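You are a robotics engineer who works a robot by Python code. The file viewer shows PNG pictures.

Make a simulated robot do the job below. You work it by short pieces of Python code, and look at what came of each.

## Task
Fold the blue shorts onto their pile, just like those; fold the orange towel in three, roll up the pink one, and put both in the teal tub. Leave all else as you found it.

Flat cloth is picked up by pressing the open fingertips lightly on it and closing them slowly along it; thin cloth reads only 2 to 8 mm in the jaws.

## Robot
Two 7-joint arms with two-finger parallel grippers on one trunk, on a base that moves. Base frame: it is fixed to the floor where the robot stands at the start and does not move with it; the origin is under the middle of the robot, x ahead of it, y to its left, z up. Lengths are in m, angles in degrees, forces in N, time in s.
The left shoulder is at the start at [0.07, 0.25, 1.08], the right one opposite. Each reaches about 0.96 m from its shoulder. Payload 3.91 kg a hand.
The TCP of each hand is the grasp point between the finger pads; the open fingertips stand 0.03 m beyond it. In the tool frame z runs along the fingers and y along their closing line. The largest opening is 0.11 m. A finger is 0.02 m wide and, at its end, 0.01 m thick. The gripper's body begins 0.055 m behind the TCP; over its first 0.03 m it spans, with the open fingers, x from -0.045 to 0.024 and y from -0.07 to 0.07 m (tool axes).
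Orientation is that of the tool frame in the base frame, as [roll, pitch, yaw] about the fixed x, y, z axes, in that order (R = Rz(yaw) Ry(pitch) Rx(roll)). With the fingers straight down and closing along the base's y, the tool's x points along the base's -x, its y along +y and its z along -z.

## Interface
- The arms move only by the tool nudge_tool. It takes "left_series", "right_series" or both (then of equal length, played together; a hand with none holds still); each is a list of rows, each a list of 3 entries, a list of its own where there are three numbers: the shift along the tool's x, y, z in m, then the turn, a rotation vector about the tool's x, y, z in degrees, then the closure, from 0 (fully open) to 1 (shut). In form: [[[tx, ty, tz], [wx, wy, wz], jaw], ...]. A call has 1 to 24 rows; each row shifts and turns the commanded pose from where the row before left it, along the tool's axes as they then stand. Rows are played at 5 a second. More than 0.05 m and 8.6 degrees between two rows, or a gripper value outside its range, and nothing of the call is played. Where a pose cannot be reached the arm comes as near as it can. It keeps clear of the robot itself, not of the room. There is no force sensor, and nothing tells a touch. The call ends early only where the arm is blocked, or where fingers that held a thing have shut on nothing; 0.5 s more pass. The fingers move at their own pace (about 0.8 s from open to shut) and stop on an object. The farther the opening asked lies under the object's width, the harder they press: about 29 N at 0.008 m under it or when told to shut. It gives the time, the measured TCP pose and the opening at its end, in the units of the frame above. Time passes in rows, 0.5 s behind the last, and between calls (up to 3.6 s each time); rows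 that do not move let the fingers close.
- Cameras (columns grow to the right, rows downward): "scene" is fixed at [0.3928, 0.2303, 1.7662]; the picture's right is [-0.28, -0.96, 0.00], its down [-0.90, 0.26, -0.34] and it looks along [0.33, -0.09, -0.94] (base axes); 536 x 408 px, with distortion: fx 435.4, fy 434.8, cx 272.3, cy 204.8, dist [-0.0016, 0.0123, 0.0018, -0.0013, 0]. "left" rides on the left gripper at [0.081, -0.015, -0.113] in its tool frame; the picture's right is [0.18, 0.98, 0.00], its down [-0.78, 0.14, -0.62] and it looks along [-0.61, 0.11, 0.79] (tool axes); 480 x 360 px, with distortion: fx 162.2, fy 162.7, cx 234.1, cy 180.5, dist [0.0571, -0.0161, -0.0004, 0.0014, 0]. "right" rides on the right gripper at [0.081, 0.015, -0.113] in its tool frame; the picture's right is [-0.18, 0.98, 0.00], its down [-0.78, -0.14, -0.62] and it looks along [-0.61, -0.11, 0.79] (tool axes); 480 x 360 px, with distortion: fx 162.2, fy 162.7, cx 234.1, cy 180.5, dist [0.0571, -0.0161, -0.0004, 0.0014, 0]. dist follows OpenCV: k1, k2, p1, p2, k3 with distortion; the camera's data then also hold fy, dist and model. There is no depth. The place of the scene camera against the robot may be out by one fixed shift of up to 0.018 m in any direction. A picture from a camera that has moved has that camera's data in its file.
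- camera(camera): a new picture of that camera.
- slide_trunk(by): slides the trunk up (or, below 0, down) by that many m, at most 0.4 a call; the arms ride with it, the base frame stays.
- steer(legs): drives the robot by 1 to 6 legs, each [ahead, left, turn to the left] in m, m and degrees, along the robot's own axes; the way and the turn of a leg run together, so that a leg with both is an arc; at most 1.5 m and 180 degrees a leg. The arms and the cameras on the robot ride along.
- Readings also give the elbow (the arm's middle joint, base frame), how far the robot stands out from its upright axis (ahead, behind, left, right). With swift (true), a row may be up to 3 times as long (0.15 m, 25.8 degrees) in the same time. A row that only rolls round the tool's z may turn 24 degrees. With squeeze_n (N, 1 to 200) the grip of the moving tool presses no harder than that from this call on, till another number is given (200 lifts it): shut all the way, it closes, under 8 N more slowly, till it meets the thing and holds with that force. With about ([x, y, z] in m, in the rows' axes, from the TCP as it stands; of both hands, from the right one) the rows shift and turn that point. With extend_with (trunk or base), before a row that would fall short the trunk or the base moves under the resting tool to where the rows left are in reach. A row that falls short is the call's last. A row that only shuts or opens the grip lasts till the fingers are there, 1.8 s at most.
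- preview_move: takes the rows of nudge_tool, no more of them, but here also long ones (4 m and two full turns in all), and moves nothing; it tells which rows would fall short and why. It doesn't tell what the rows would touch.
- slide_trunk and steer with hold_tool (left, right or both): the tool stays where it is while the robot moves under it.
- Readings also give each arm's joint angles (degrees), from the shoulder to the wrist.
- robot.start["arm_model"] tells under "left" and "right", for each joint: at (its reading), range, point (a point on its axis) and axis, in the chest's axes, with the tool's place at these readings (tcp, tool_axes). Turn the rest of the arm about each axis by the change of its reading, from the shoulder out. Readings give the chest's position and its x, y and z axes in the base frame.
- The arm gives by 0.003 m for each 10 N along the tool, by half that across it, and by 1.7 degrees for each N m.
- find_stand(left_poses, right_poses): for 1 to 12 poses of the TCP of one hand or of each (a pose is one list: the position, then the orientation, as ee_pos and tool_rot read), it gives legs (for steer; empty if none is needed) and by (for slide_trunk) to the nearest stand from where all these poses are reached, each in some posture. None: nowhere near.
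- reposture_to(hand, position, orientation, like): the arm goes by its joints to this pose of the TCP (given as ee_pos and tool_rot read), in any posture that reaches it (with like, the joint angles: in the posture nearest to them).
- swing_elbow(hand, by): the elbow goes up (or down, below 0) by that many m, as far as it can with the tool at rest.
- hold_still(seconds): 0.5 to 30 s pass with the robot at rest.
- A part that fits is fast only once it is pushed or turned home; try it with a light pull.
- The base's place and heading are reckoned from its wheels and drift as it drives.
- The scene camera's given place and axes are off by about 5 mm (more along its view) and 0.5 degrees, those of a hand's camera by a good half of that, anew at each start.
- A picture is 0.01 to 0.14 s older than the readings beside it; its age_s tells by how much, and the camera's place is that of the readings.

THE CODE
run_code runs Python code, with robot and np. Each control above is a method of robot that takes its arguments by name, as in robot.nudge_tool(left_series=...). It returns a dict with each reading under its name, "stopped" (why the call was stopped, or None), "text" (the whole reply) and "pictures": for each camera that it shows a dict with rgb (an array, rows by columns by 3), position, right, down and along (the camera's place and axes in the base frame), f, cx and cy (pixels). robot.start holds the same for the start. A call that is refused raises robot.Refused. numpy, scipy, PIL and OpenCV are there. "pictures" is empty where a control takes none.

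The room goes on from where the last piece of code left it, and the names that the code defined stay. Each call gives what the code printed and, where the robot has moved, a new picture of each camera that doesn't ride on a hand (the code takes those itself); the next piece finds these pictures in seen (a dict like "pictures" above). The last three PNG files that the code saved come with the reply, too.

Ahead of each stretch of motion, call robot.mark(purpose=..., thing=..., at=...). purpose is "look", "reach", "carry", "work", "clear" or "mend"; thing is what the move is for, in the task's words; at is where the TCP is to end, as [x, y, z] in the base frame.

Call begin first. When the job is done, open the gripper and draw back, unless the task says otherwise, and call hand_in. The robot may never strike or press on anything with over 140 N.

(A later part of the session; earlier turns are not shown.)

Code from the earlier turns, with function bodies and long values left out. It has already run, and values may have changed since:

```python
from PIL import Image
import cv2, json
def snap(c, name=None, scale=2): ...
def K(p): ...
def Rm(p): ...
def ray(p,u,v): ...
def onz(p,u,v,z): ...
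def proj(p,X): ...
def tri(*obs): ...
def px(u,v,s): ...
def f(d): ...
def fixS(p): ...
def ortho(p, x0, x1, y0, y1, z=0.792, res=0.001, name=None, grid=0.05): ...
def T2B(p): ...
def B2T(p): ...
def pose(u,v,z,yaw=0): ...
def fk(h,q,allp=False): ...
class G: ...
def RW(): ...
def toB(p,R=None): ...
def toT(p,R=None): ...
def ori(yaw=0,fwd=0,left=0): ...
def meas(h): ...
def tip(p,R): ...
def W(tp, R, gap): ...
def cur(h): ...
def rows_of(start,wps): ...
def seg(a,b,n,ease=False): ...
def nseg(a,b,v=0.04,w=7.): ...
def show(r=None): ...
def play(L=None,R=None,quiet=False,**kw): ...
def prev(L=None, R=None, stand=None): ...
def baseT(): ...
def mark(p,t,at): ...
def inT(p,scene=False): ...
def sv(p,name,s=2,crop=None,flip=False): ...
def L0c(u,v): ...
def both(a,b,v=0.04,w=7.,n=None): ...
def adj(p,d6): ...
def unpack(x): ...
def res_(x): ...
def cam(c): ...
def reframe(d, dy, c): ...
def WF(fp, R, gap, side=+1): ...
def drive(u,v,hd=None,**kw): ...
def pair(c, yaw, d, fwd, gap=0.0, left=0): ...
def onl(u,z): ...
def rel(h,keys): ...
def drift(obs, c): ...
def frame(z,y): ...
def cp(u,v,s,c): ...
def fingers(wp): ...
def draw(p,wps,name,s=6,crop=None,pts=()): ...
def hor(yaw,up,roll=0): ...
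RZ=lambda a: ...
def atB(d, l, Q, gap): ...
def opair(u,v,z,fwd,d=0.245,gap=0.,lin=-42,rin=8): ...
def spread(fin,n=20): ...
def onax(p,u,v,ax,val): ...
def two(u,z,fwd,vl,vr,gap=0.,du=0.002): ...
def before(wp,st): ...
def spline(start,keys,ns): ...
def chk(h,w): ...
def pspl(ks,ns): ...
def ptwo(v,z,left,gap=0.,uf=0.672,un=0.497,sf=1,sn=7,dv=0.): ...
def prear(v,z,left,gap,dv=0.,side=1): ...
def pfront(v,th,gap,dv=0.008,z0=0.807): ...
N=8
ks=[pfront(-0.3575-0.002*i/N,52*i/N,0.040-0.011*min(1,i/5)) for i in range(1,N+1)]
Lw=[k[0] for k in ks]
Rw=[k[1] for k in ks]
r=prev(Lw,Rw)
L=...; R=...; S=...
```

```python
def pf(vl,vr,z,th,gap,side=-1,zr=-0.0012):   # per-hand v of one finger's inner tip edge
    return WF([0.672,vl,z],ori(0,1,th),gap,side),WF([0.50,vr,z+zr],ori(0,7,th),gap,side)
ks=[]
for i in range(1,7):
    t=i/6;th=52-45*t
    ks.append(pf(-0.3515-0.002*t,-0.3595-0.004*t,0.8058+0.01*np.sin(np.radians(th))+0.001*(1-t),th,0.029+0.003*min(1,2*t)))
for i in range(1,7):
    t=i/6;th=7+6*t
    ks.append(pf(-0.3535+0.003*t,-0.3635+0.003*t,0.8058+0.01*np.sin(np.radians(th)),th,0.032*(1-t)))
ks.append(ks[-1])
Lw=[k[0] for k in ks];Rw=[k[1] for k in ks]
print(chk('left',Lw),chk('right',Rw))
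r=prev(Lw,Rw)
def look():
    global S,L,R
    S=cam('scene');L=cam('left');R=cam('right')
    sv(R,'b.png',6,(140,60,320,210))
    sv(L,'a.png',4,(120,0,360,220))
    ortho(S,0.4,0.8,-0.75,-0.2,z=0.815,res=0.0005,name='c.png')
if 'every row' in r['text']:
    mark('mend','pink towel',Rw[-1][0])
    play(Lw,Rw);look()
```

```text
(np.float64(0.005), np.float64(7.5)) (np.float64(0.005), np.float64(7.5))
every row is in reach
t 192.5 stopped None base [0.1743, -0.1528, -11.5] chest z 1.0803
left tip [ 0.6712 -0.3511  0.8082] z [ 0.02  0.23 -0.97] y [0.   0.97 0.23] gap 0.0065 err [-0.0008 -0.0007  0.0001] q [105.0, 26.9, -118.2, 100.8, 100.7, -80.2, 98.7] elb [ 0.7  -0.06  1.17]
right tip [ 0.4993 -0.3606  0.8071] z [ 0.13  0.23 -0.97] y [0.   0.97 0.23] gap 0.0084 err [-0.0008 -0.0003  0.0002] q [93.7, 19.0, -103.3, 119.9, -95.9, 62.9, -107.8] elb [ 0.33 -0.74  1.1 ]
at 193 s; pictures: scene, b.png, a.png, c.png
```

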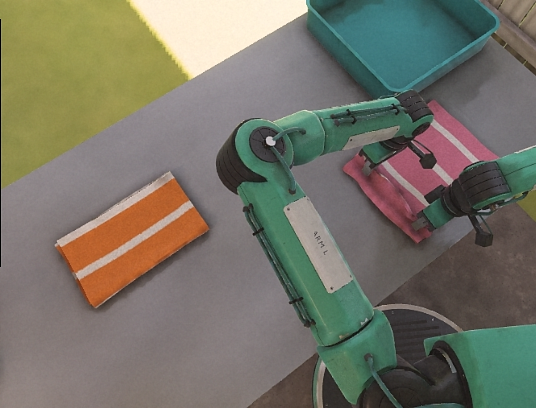

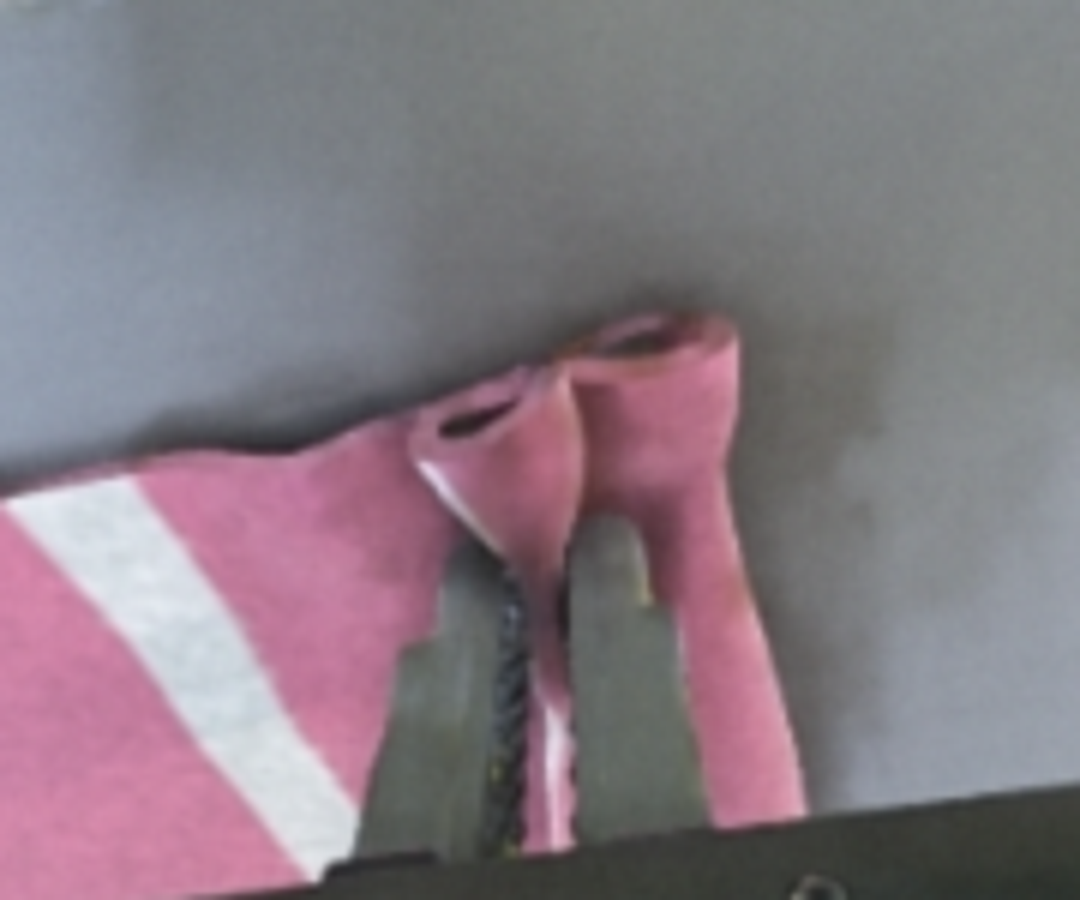

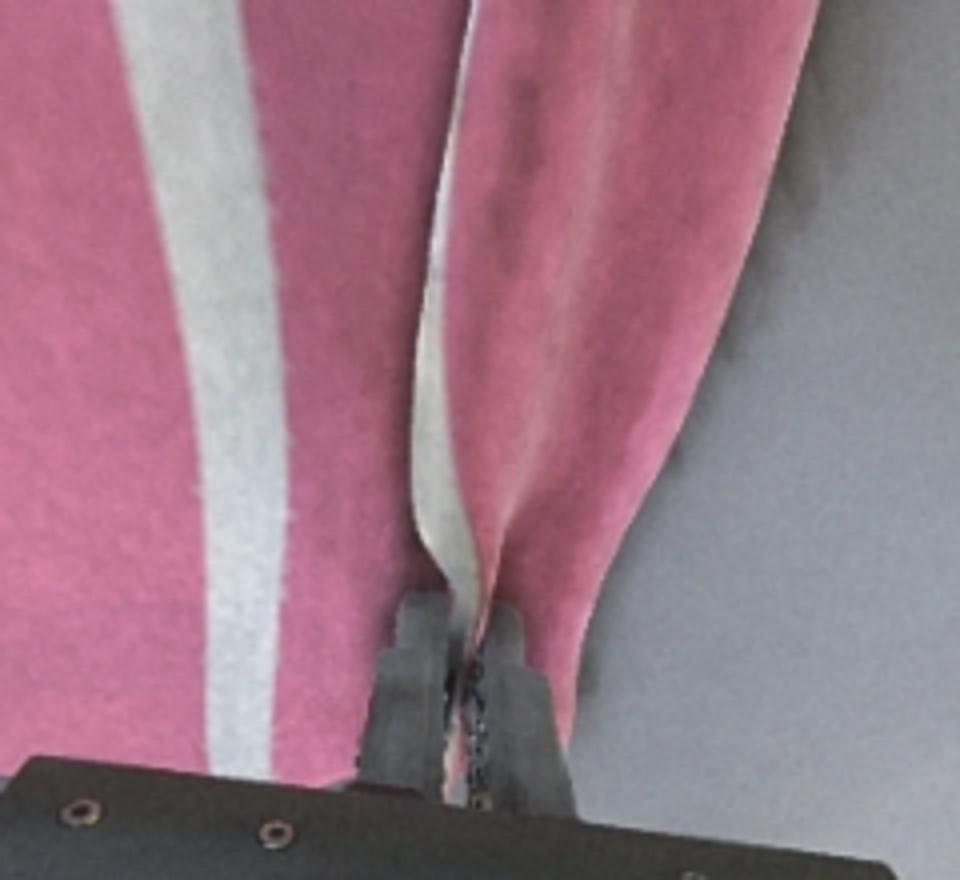

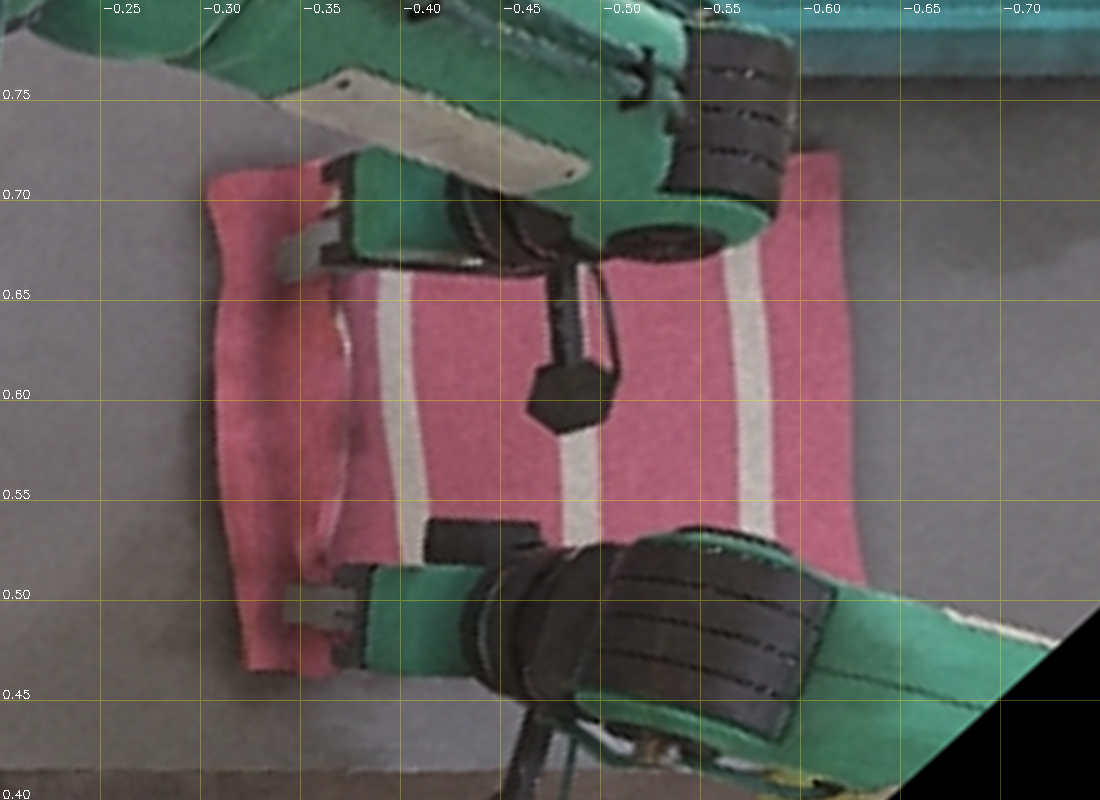

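```python
def pc(vl,vr,z,th,gap=0.,zr=-0.001):   # per-hand v of the fingertip centre
    return W([0.672,vl,z],ori(0,1,th),gap),W([0.50,vr,z+zr],ori(0,7,th),gap)
ks=[pc(-0.343,-0.356,0.816,32),pc(-0.322,-0.342,0.818,52)]
Lw,Rw=pspl(ks,[3,5])
print(chk('left',Lw),chk('right',Rw))
r=prev(Lw,Rw)
if 'every row' in r['text']:
    mark('work','pink towel',Rw[-1][0])
    play(Lw,Rw);look()
```

```text
(np.float64(0.004), np.float64(6.3)) (np.float64(0.003), np.float64(6.3))
every row is in reach
t 194.6 stopped None base [0.1743, -0.1528, -11.5] chest z 1.0785
left tip [ 0.6705 -0.3232  0.8182] z [ 0.02  0.79 -0.62] y [-0.    0.62  0.79] gap 0.0065 err [-0.0014 -0.0011  0.0002] q [102.5, 9.1, -128.0, 82.9, 112.1, -108.7, 93.7] elb [ 0.67 -0.18  1.15]
right tip [ 0.499  -0.3432  0.817 ] z [ 0.12  0.78 -0.61] y [-0.    0.62  0.79] gap 0.008 err [-0.001  -0.0011  0.0001] q [73.8, 33.8, -91.7, 116.9, -74.4, 42.8, -138.9] elb [ 0.23 -0.8   0.98]
at 195 s; pictures: scene, b.png, a.png, c.png
```

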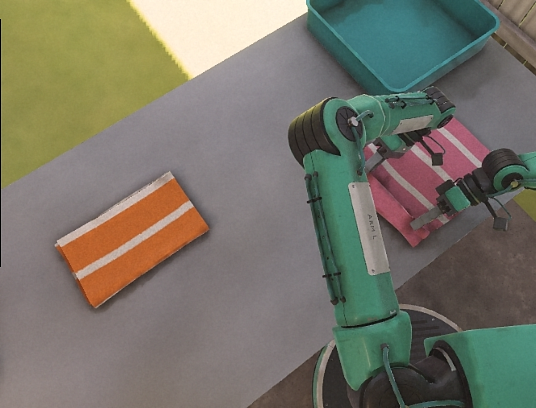

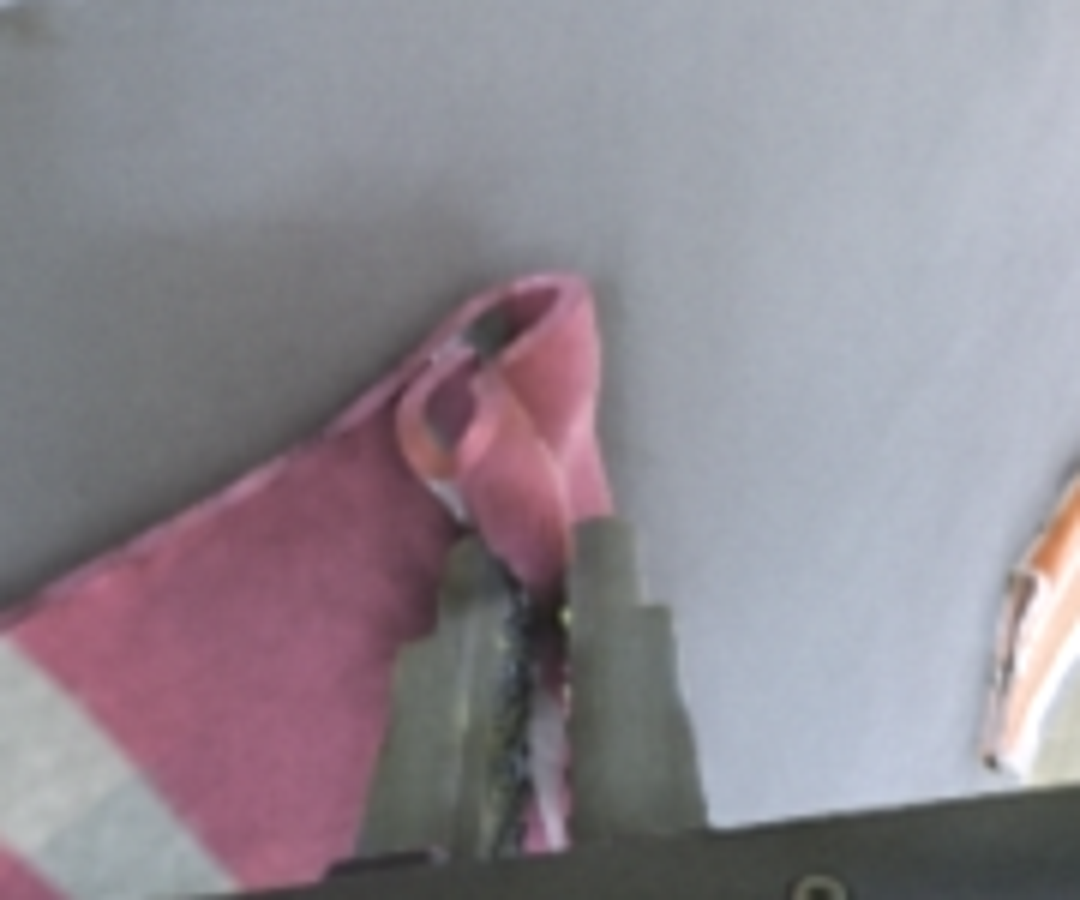

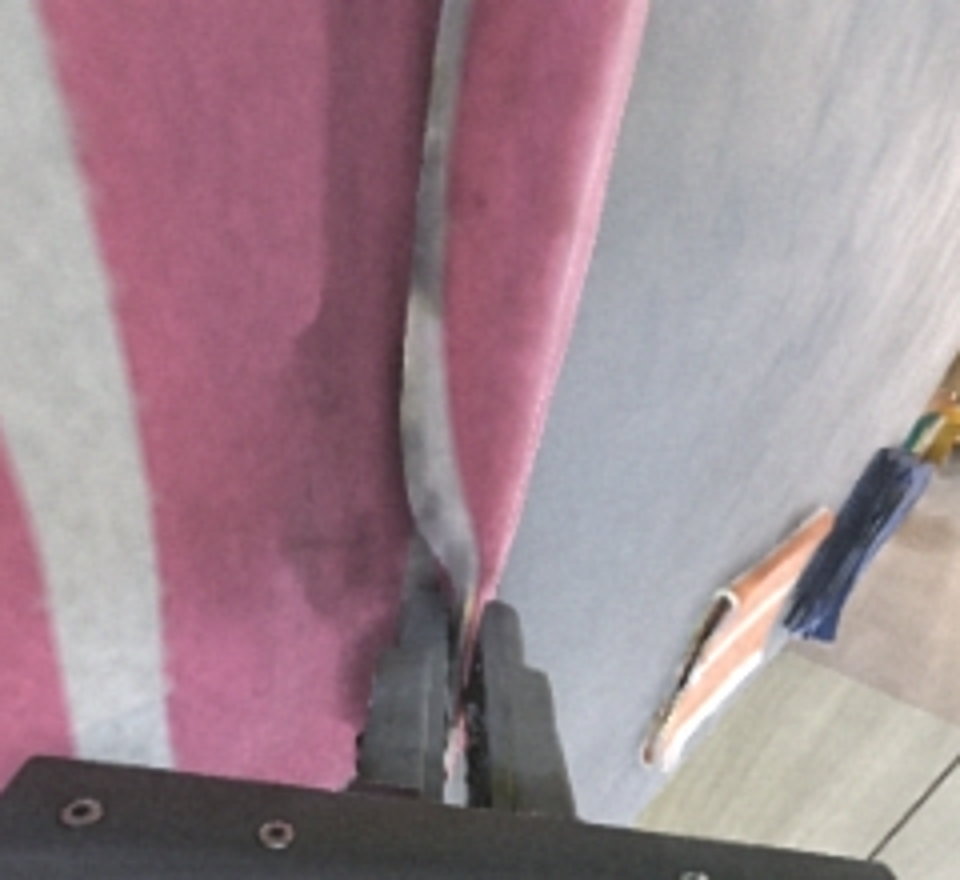

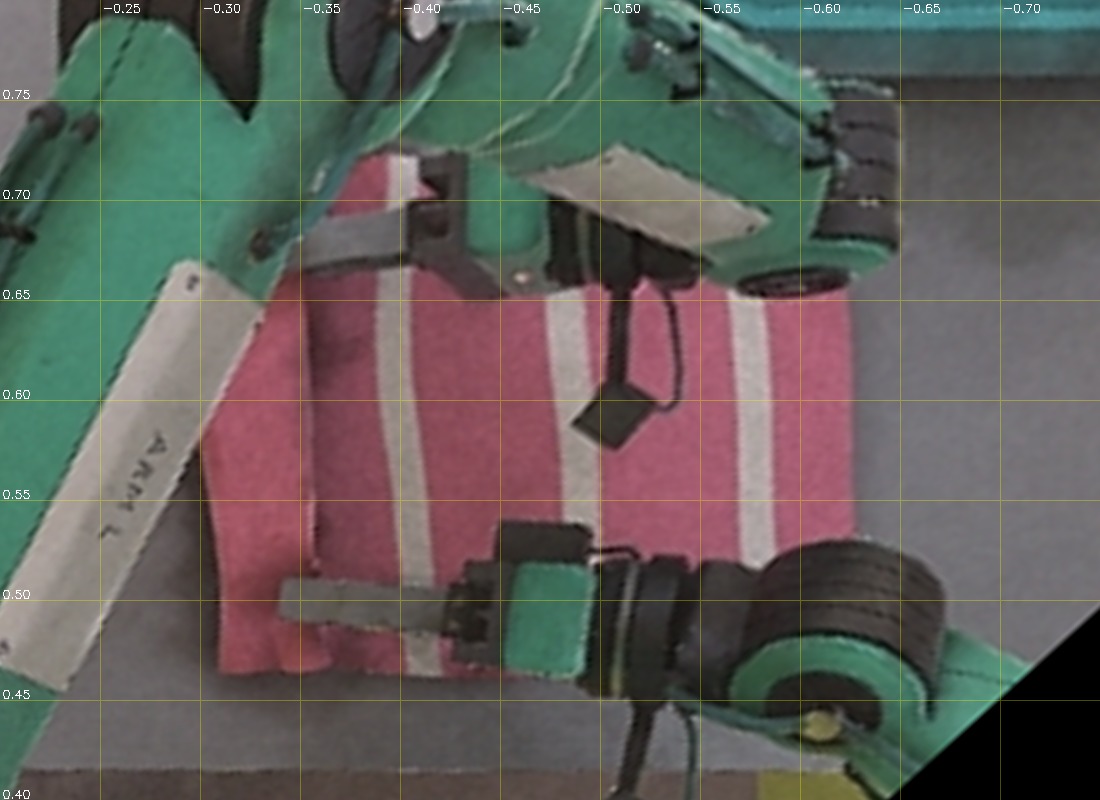

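```python
def xsec(p,u,v0,v1,z0=0.785,z1=0.865,res=0.0001,name='x.png'):
    vs=np.arange(v1,v0,-res);zs=np.arange(z1,z0,-res)
    V,Z=np.meshgrid(vs,zs);X=np.stack([np.full(V.size,u),V.ravel(),Z.ravel()],1)
    uv=proj(p,X).astype(np.float32).reshape(*V.shape,2)
    im=cv2.remap(p['rgb'],uv[...,0],uv[...,1],cv2.INTER_CUBIC);im=np.ascontiguousarray(im)
    for v in np.arange(np.ceil(v0*100)/100,v1,0.01):
        x=int((v1-v)/res);cv2.line(im,(x,0),(x,12),(255,255,0),1);cv2.putText(im,'%.2f'%v,(x+2,24),0,0.4,(255,255,255),1)
        for z in np.arange(np.ceil(z0*100)/100,z1,0.01): cv2.circle(im,(x,int((z1-z)/res)),1,(255,255,0),-1)
    for z in np.arange(np.ceil(z0*100)/100,z1,0.01): cv2.putText(im,'%.2f'%z,(0,int((z1-z)/res)),0,0.4,(255,255,255),1)
    Image.fromarray(im).save(name)
xsec(R,0.466,-0.39,-0.28,name='a.png')
sv(S,'c.png',8,(350,110,500,260))
```

```text
at 195 s; pictures: a.png, c.png
```

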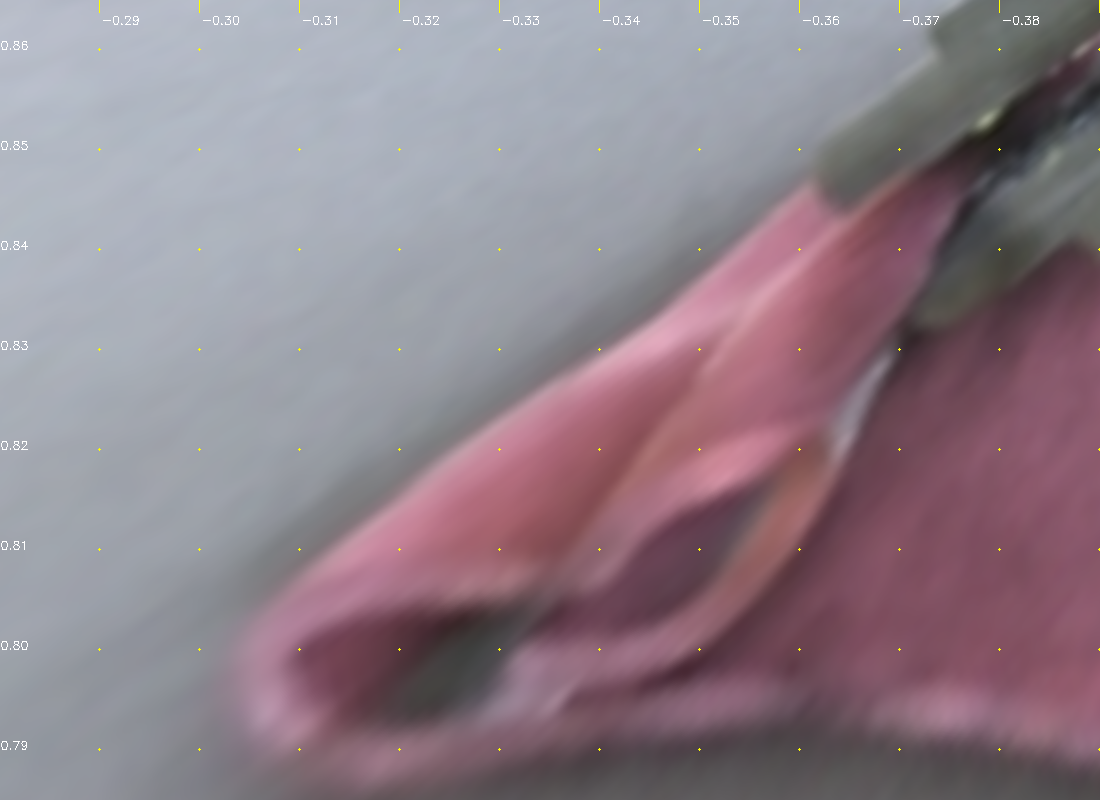

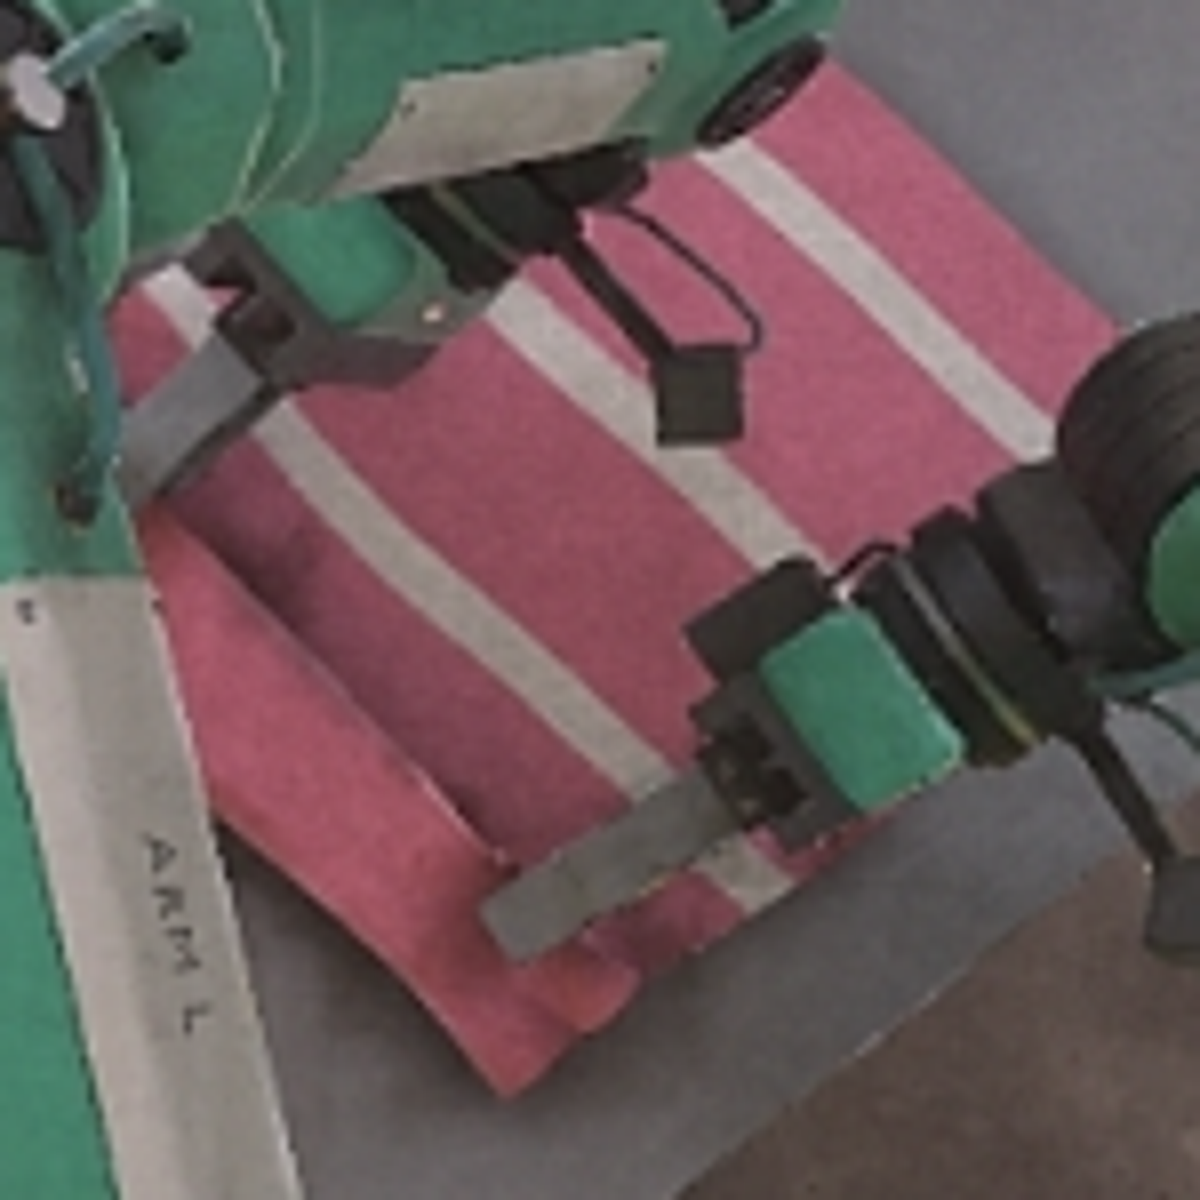

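```python
ks=[pc(-0.312,-0.331,0.827,54),pc(-0.298,-0.315,0.826,55),pc(-0.303,-0.320,0.818,55)]
Lw,Rw=pspl(ks,[2,2,2])
print(chk('left',Lw),chk('right',Rw))
r=prev(Lw,Rw)
if 'every row' in r['text']:
    mark('work','pink towel',Rw[-1][0])
    play(Lw,Rw);look();xsec(R,0.458,-0.38,-0.27,name='b.png')
```

```text
(np.float64(0.008), np.float64(1.0)) (np.float64(0.009), np.float64(1.0))
every row is in reach
t 196.0 stopped None base [0.1743, -0.1528, -11.5] chest z 1.0784
left tip [ 0.6707 -0.3037  0.8179] z [ 0.02  0.82 -0.57] y [-0.    0.58  0.82] gap 0.0065 err [-0.0012 -0.0007 -0.0001] q [102.3, 10.1, -129.1, 84.5, 111.9, -110.3, 94.2] elb [ 0.67 -0.17  1.15]
right tip [ 0.4989 -0.3208  0.8172] z [ 0.12  0.81 -0.57] y [-0.    0.57  0.82] gap 0.008 err [-0.0011 -0.0008  0.0001] q [71.5, 32.0, -91.0, 116.6, -74.4, 40.6, -138.8] elb [ 0.24 -0.79  0.97]
at 196 s; pictures: scene, a.png, c.png, b.png
```

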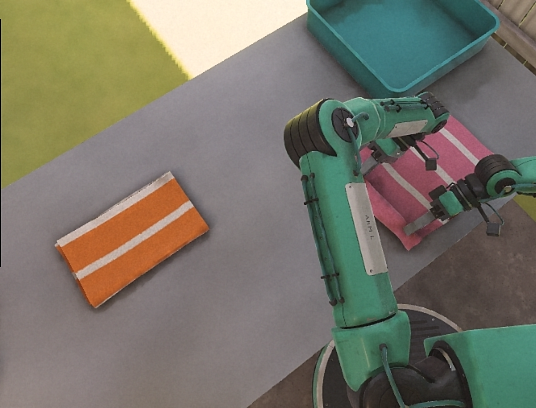

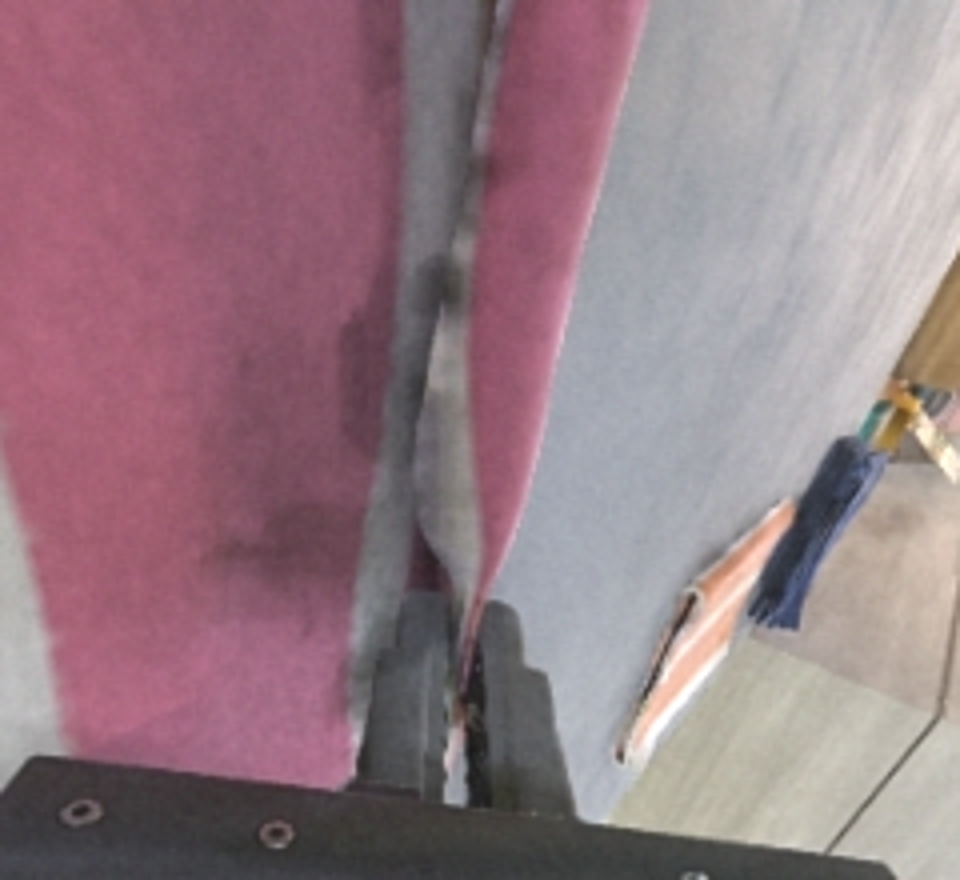

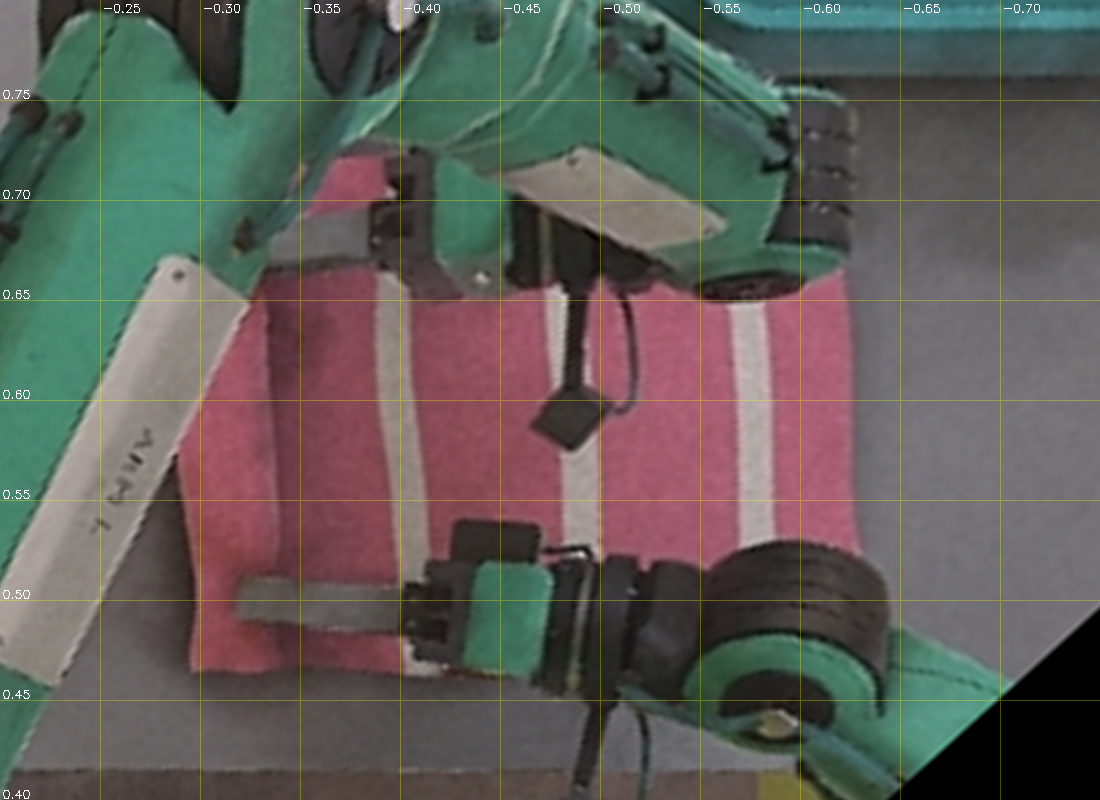

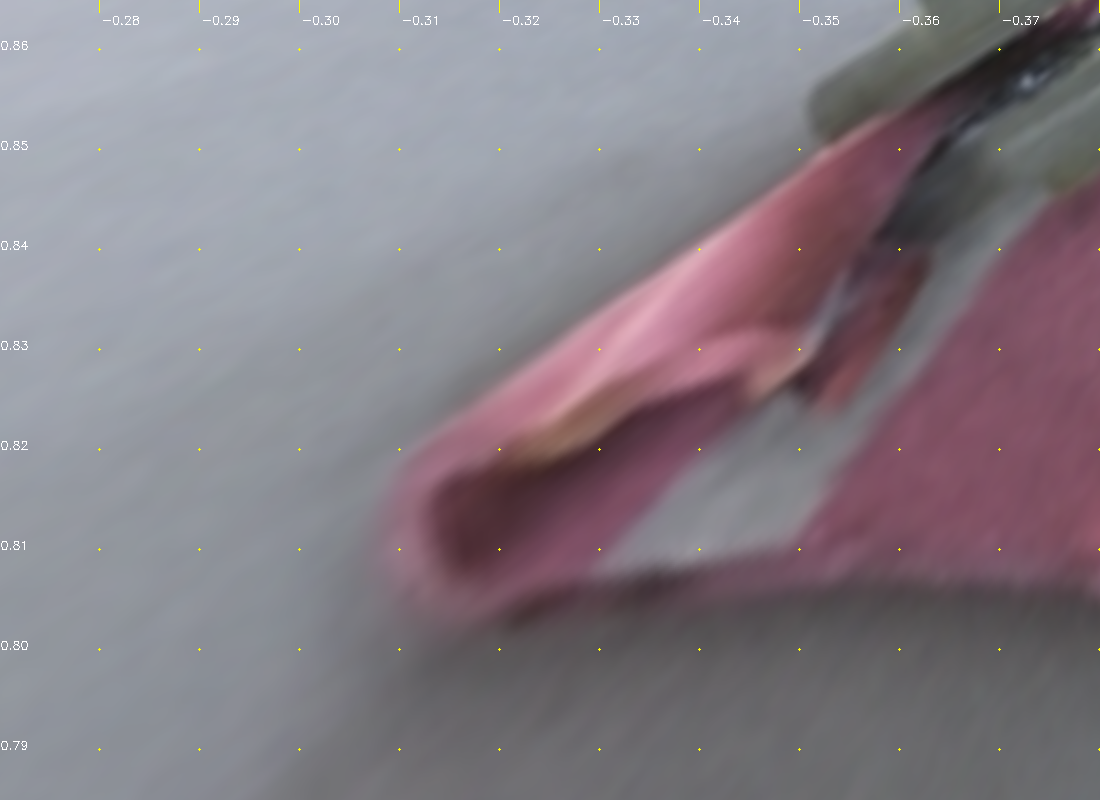

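```python
sv(R,'b.png',10,(180,90,280,210))
sv(L,'a.png',8,(180,0,300,180))
sv(S,'c.png',10,(350,150,470,260))
```

```text
at 196 s; pictures: b.png, a.png, c.png
```

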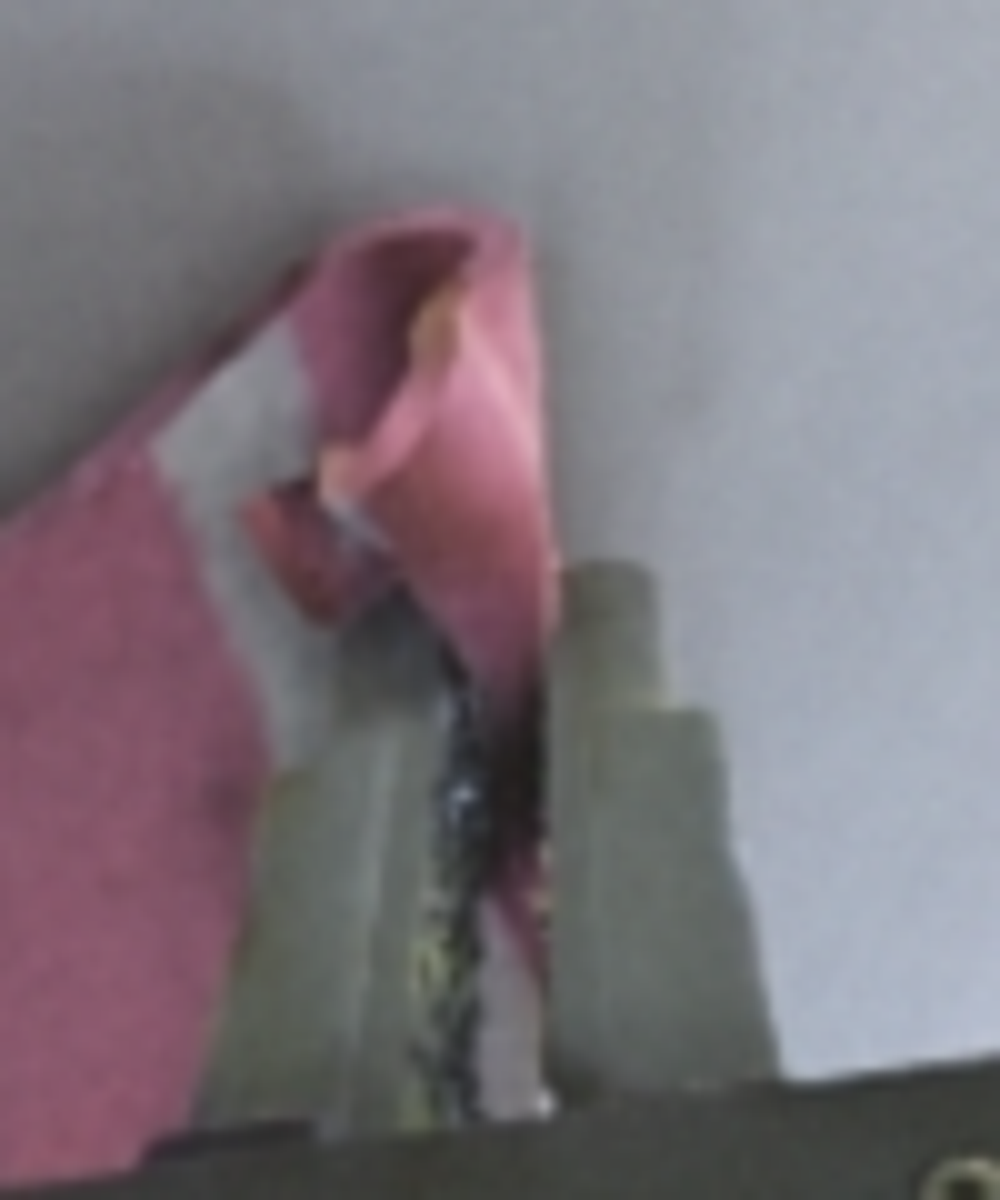

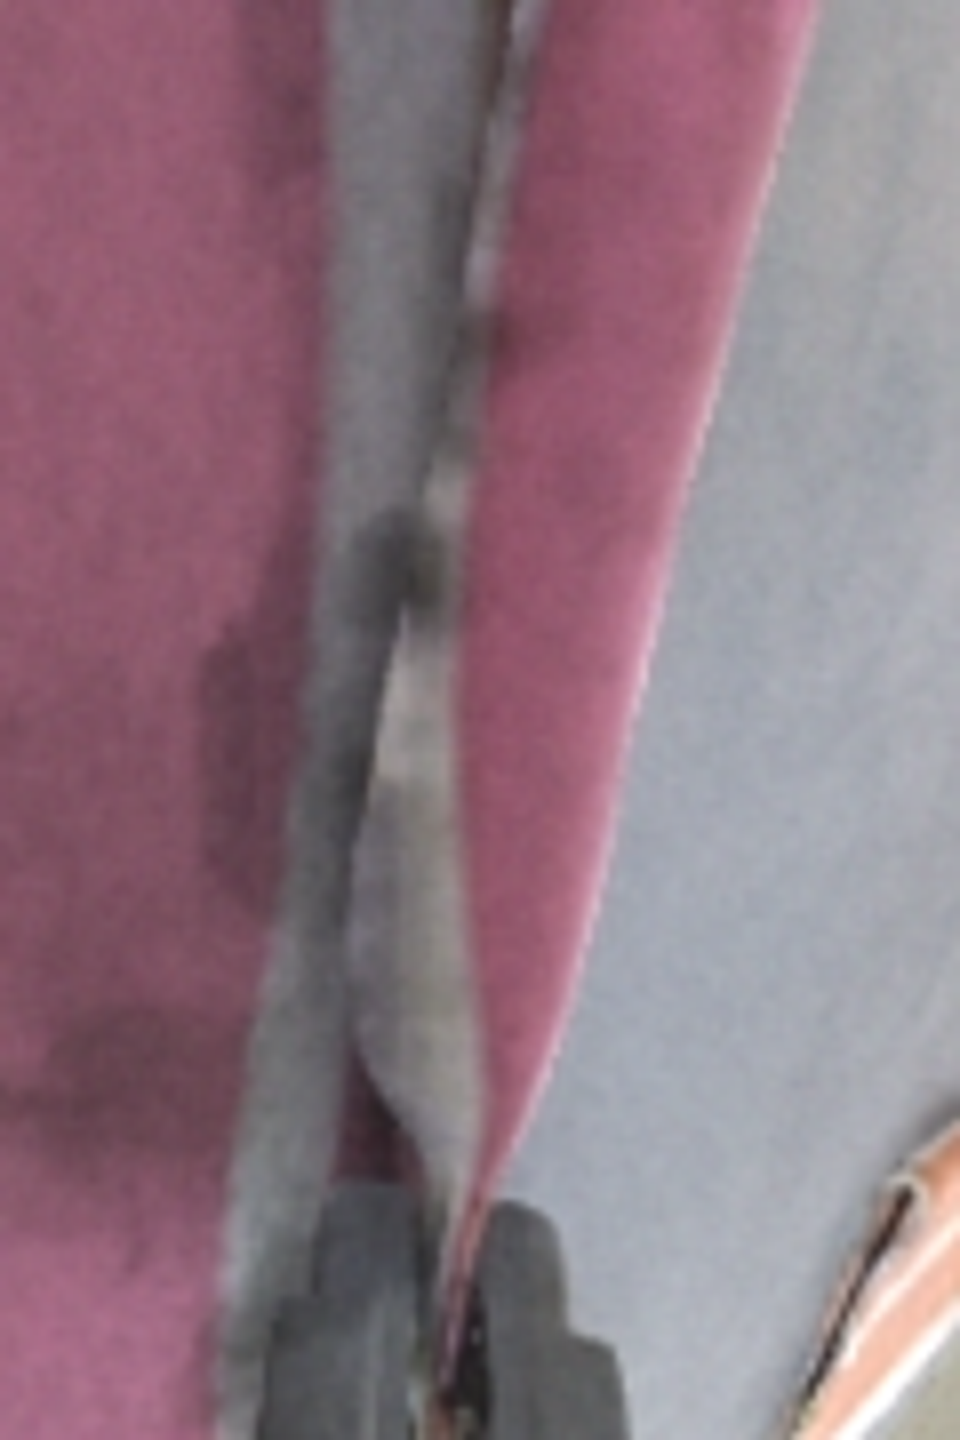

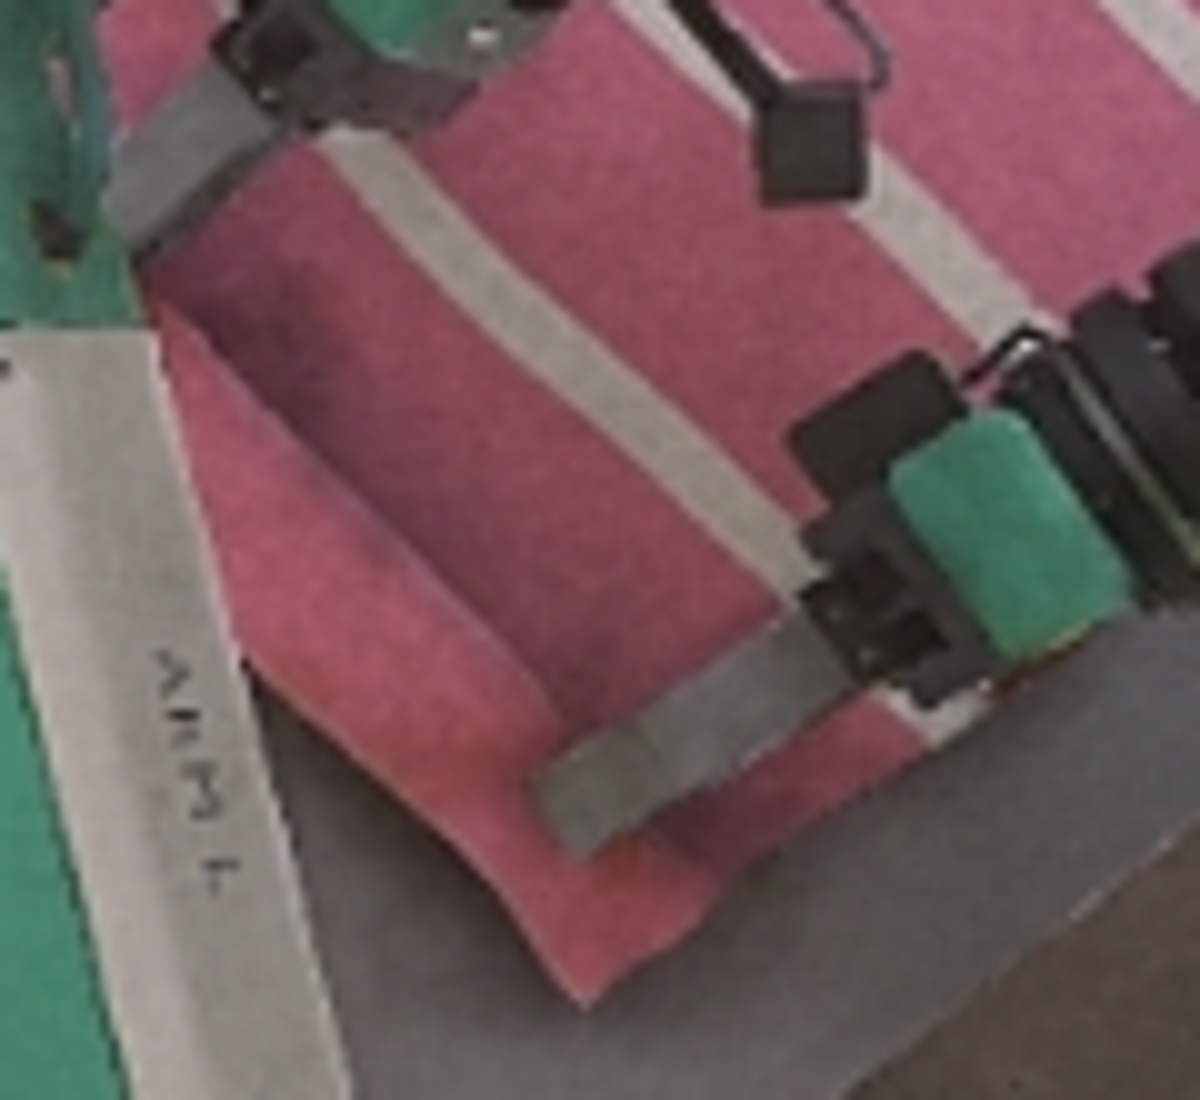

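```python
ks=[pf(-0.3055,-0.3225,0.8145,55,0.022),pf(-0.329,-0.346,0.821,51,0.026),pf(-0.336,-0.353,0.843,28,0.032),pf(-0.308,-0.326,0.846,-8,0.04)]
Lw,Rw=pspl(ks,[2,2,3,5])
print(chk('left',Lw),chk('right',Rw))
r=prev(Lw,Rw)
if 'every row' in r['text']:
    mark('reach','pink towel',Rw[-1][0])
    play(Lw,Rw);look()
```

```text
(np.float64(0.013), np.float64(7.7)) (np.float64(0.013), np.float64(7.7))
every row is in reach
t 199.0 stopped None base [0.1743, -0.1529, -11.5] chest z 1.0784
left tip [ 0.6707 -0.2897  0.8443] z [ 0.02 -0.14 -0.99] y [ 0.    0.99 -0.14] gap 0.0403 err [-0.0013 -0.0015  0.0011] q [110.2, 49.5, -116.9, 118.9, 93.8, -66.1, 96.9] elb [0.68 0.1  1.16]
right tip [ 0.4997 -0.3076  0.8419] z [ 0.12 -0.13 -0.98] y [-0.    0.99 -0.13] gap 0.0399 err [-0.0003 -0.0016 -0.0001] q [106.0, -1.9, -104.6, 114.4, -89.4, 77.0, -96.1] elb [ 0.4  -0.62  1.18]
at 199 s; pictures: scene, b.png, a.png, c.png
```

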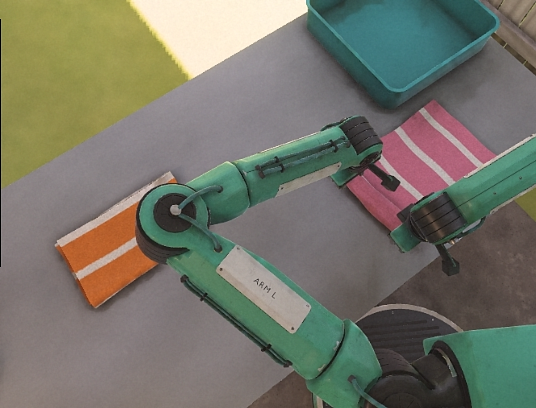

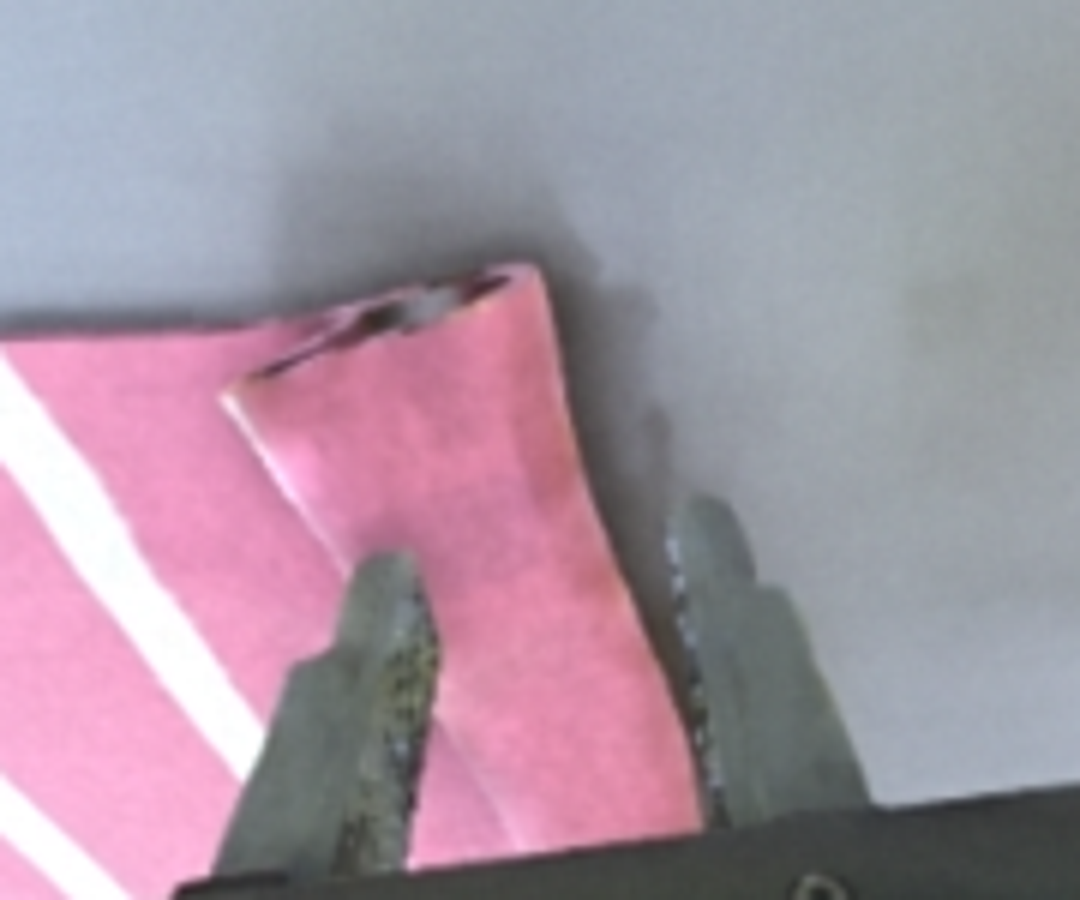

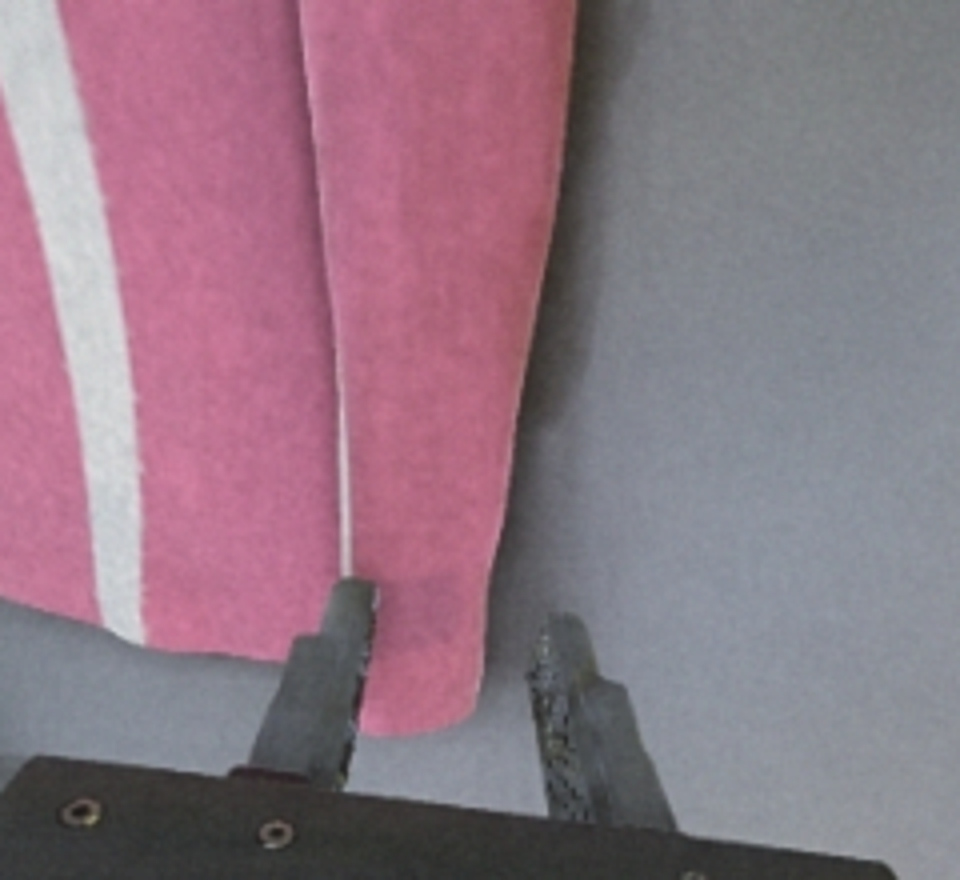

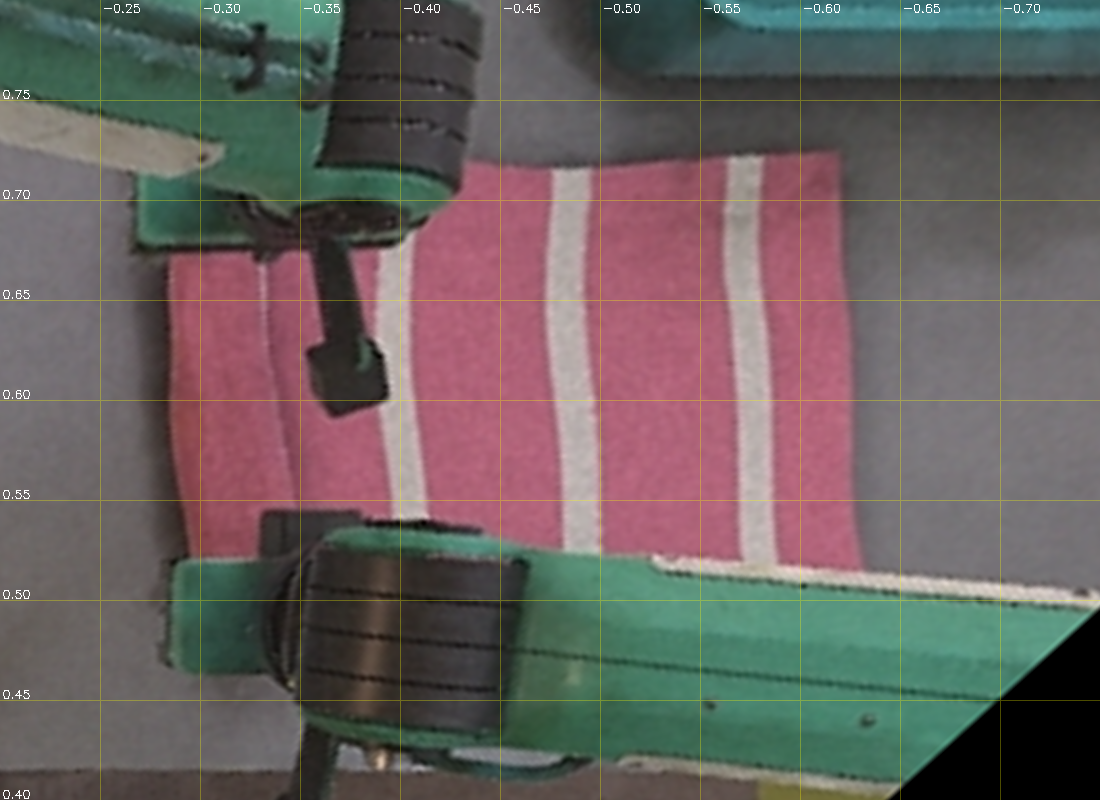

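```python
ortho(L,0.55,0.75,-0.42,-0.24,z=0.812,res=0.00025,name='a.png')
ortho(R,0.43,0.6,-0.42,-0.24,z=0.812,res=0.00025,name='b.png')
xsec(R,0.462,-0.38,-0.27,name='c.png')
```

```text
at 199 s; pictures: a.png, b.png, c.png
```

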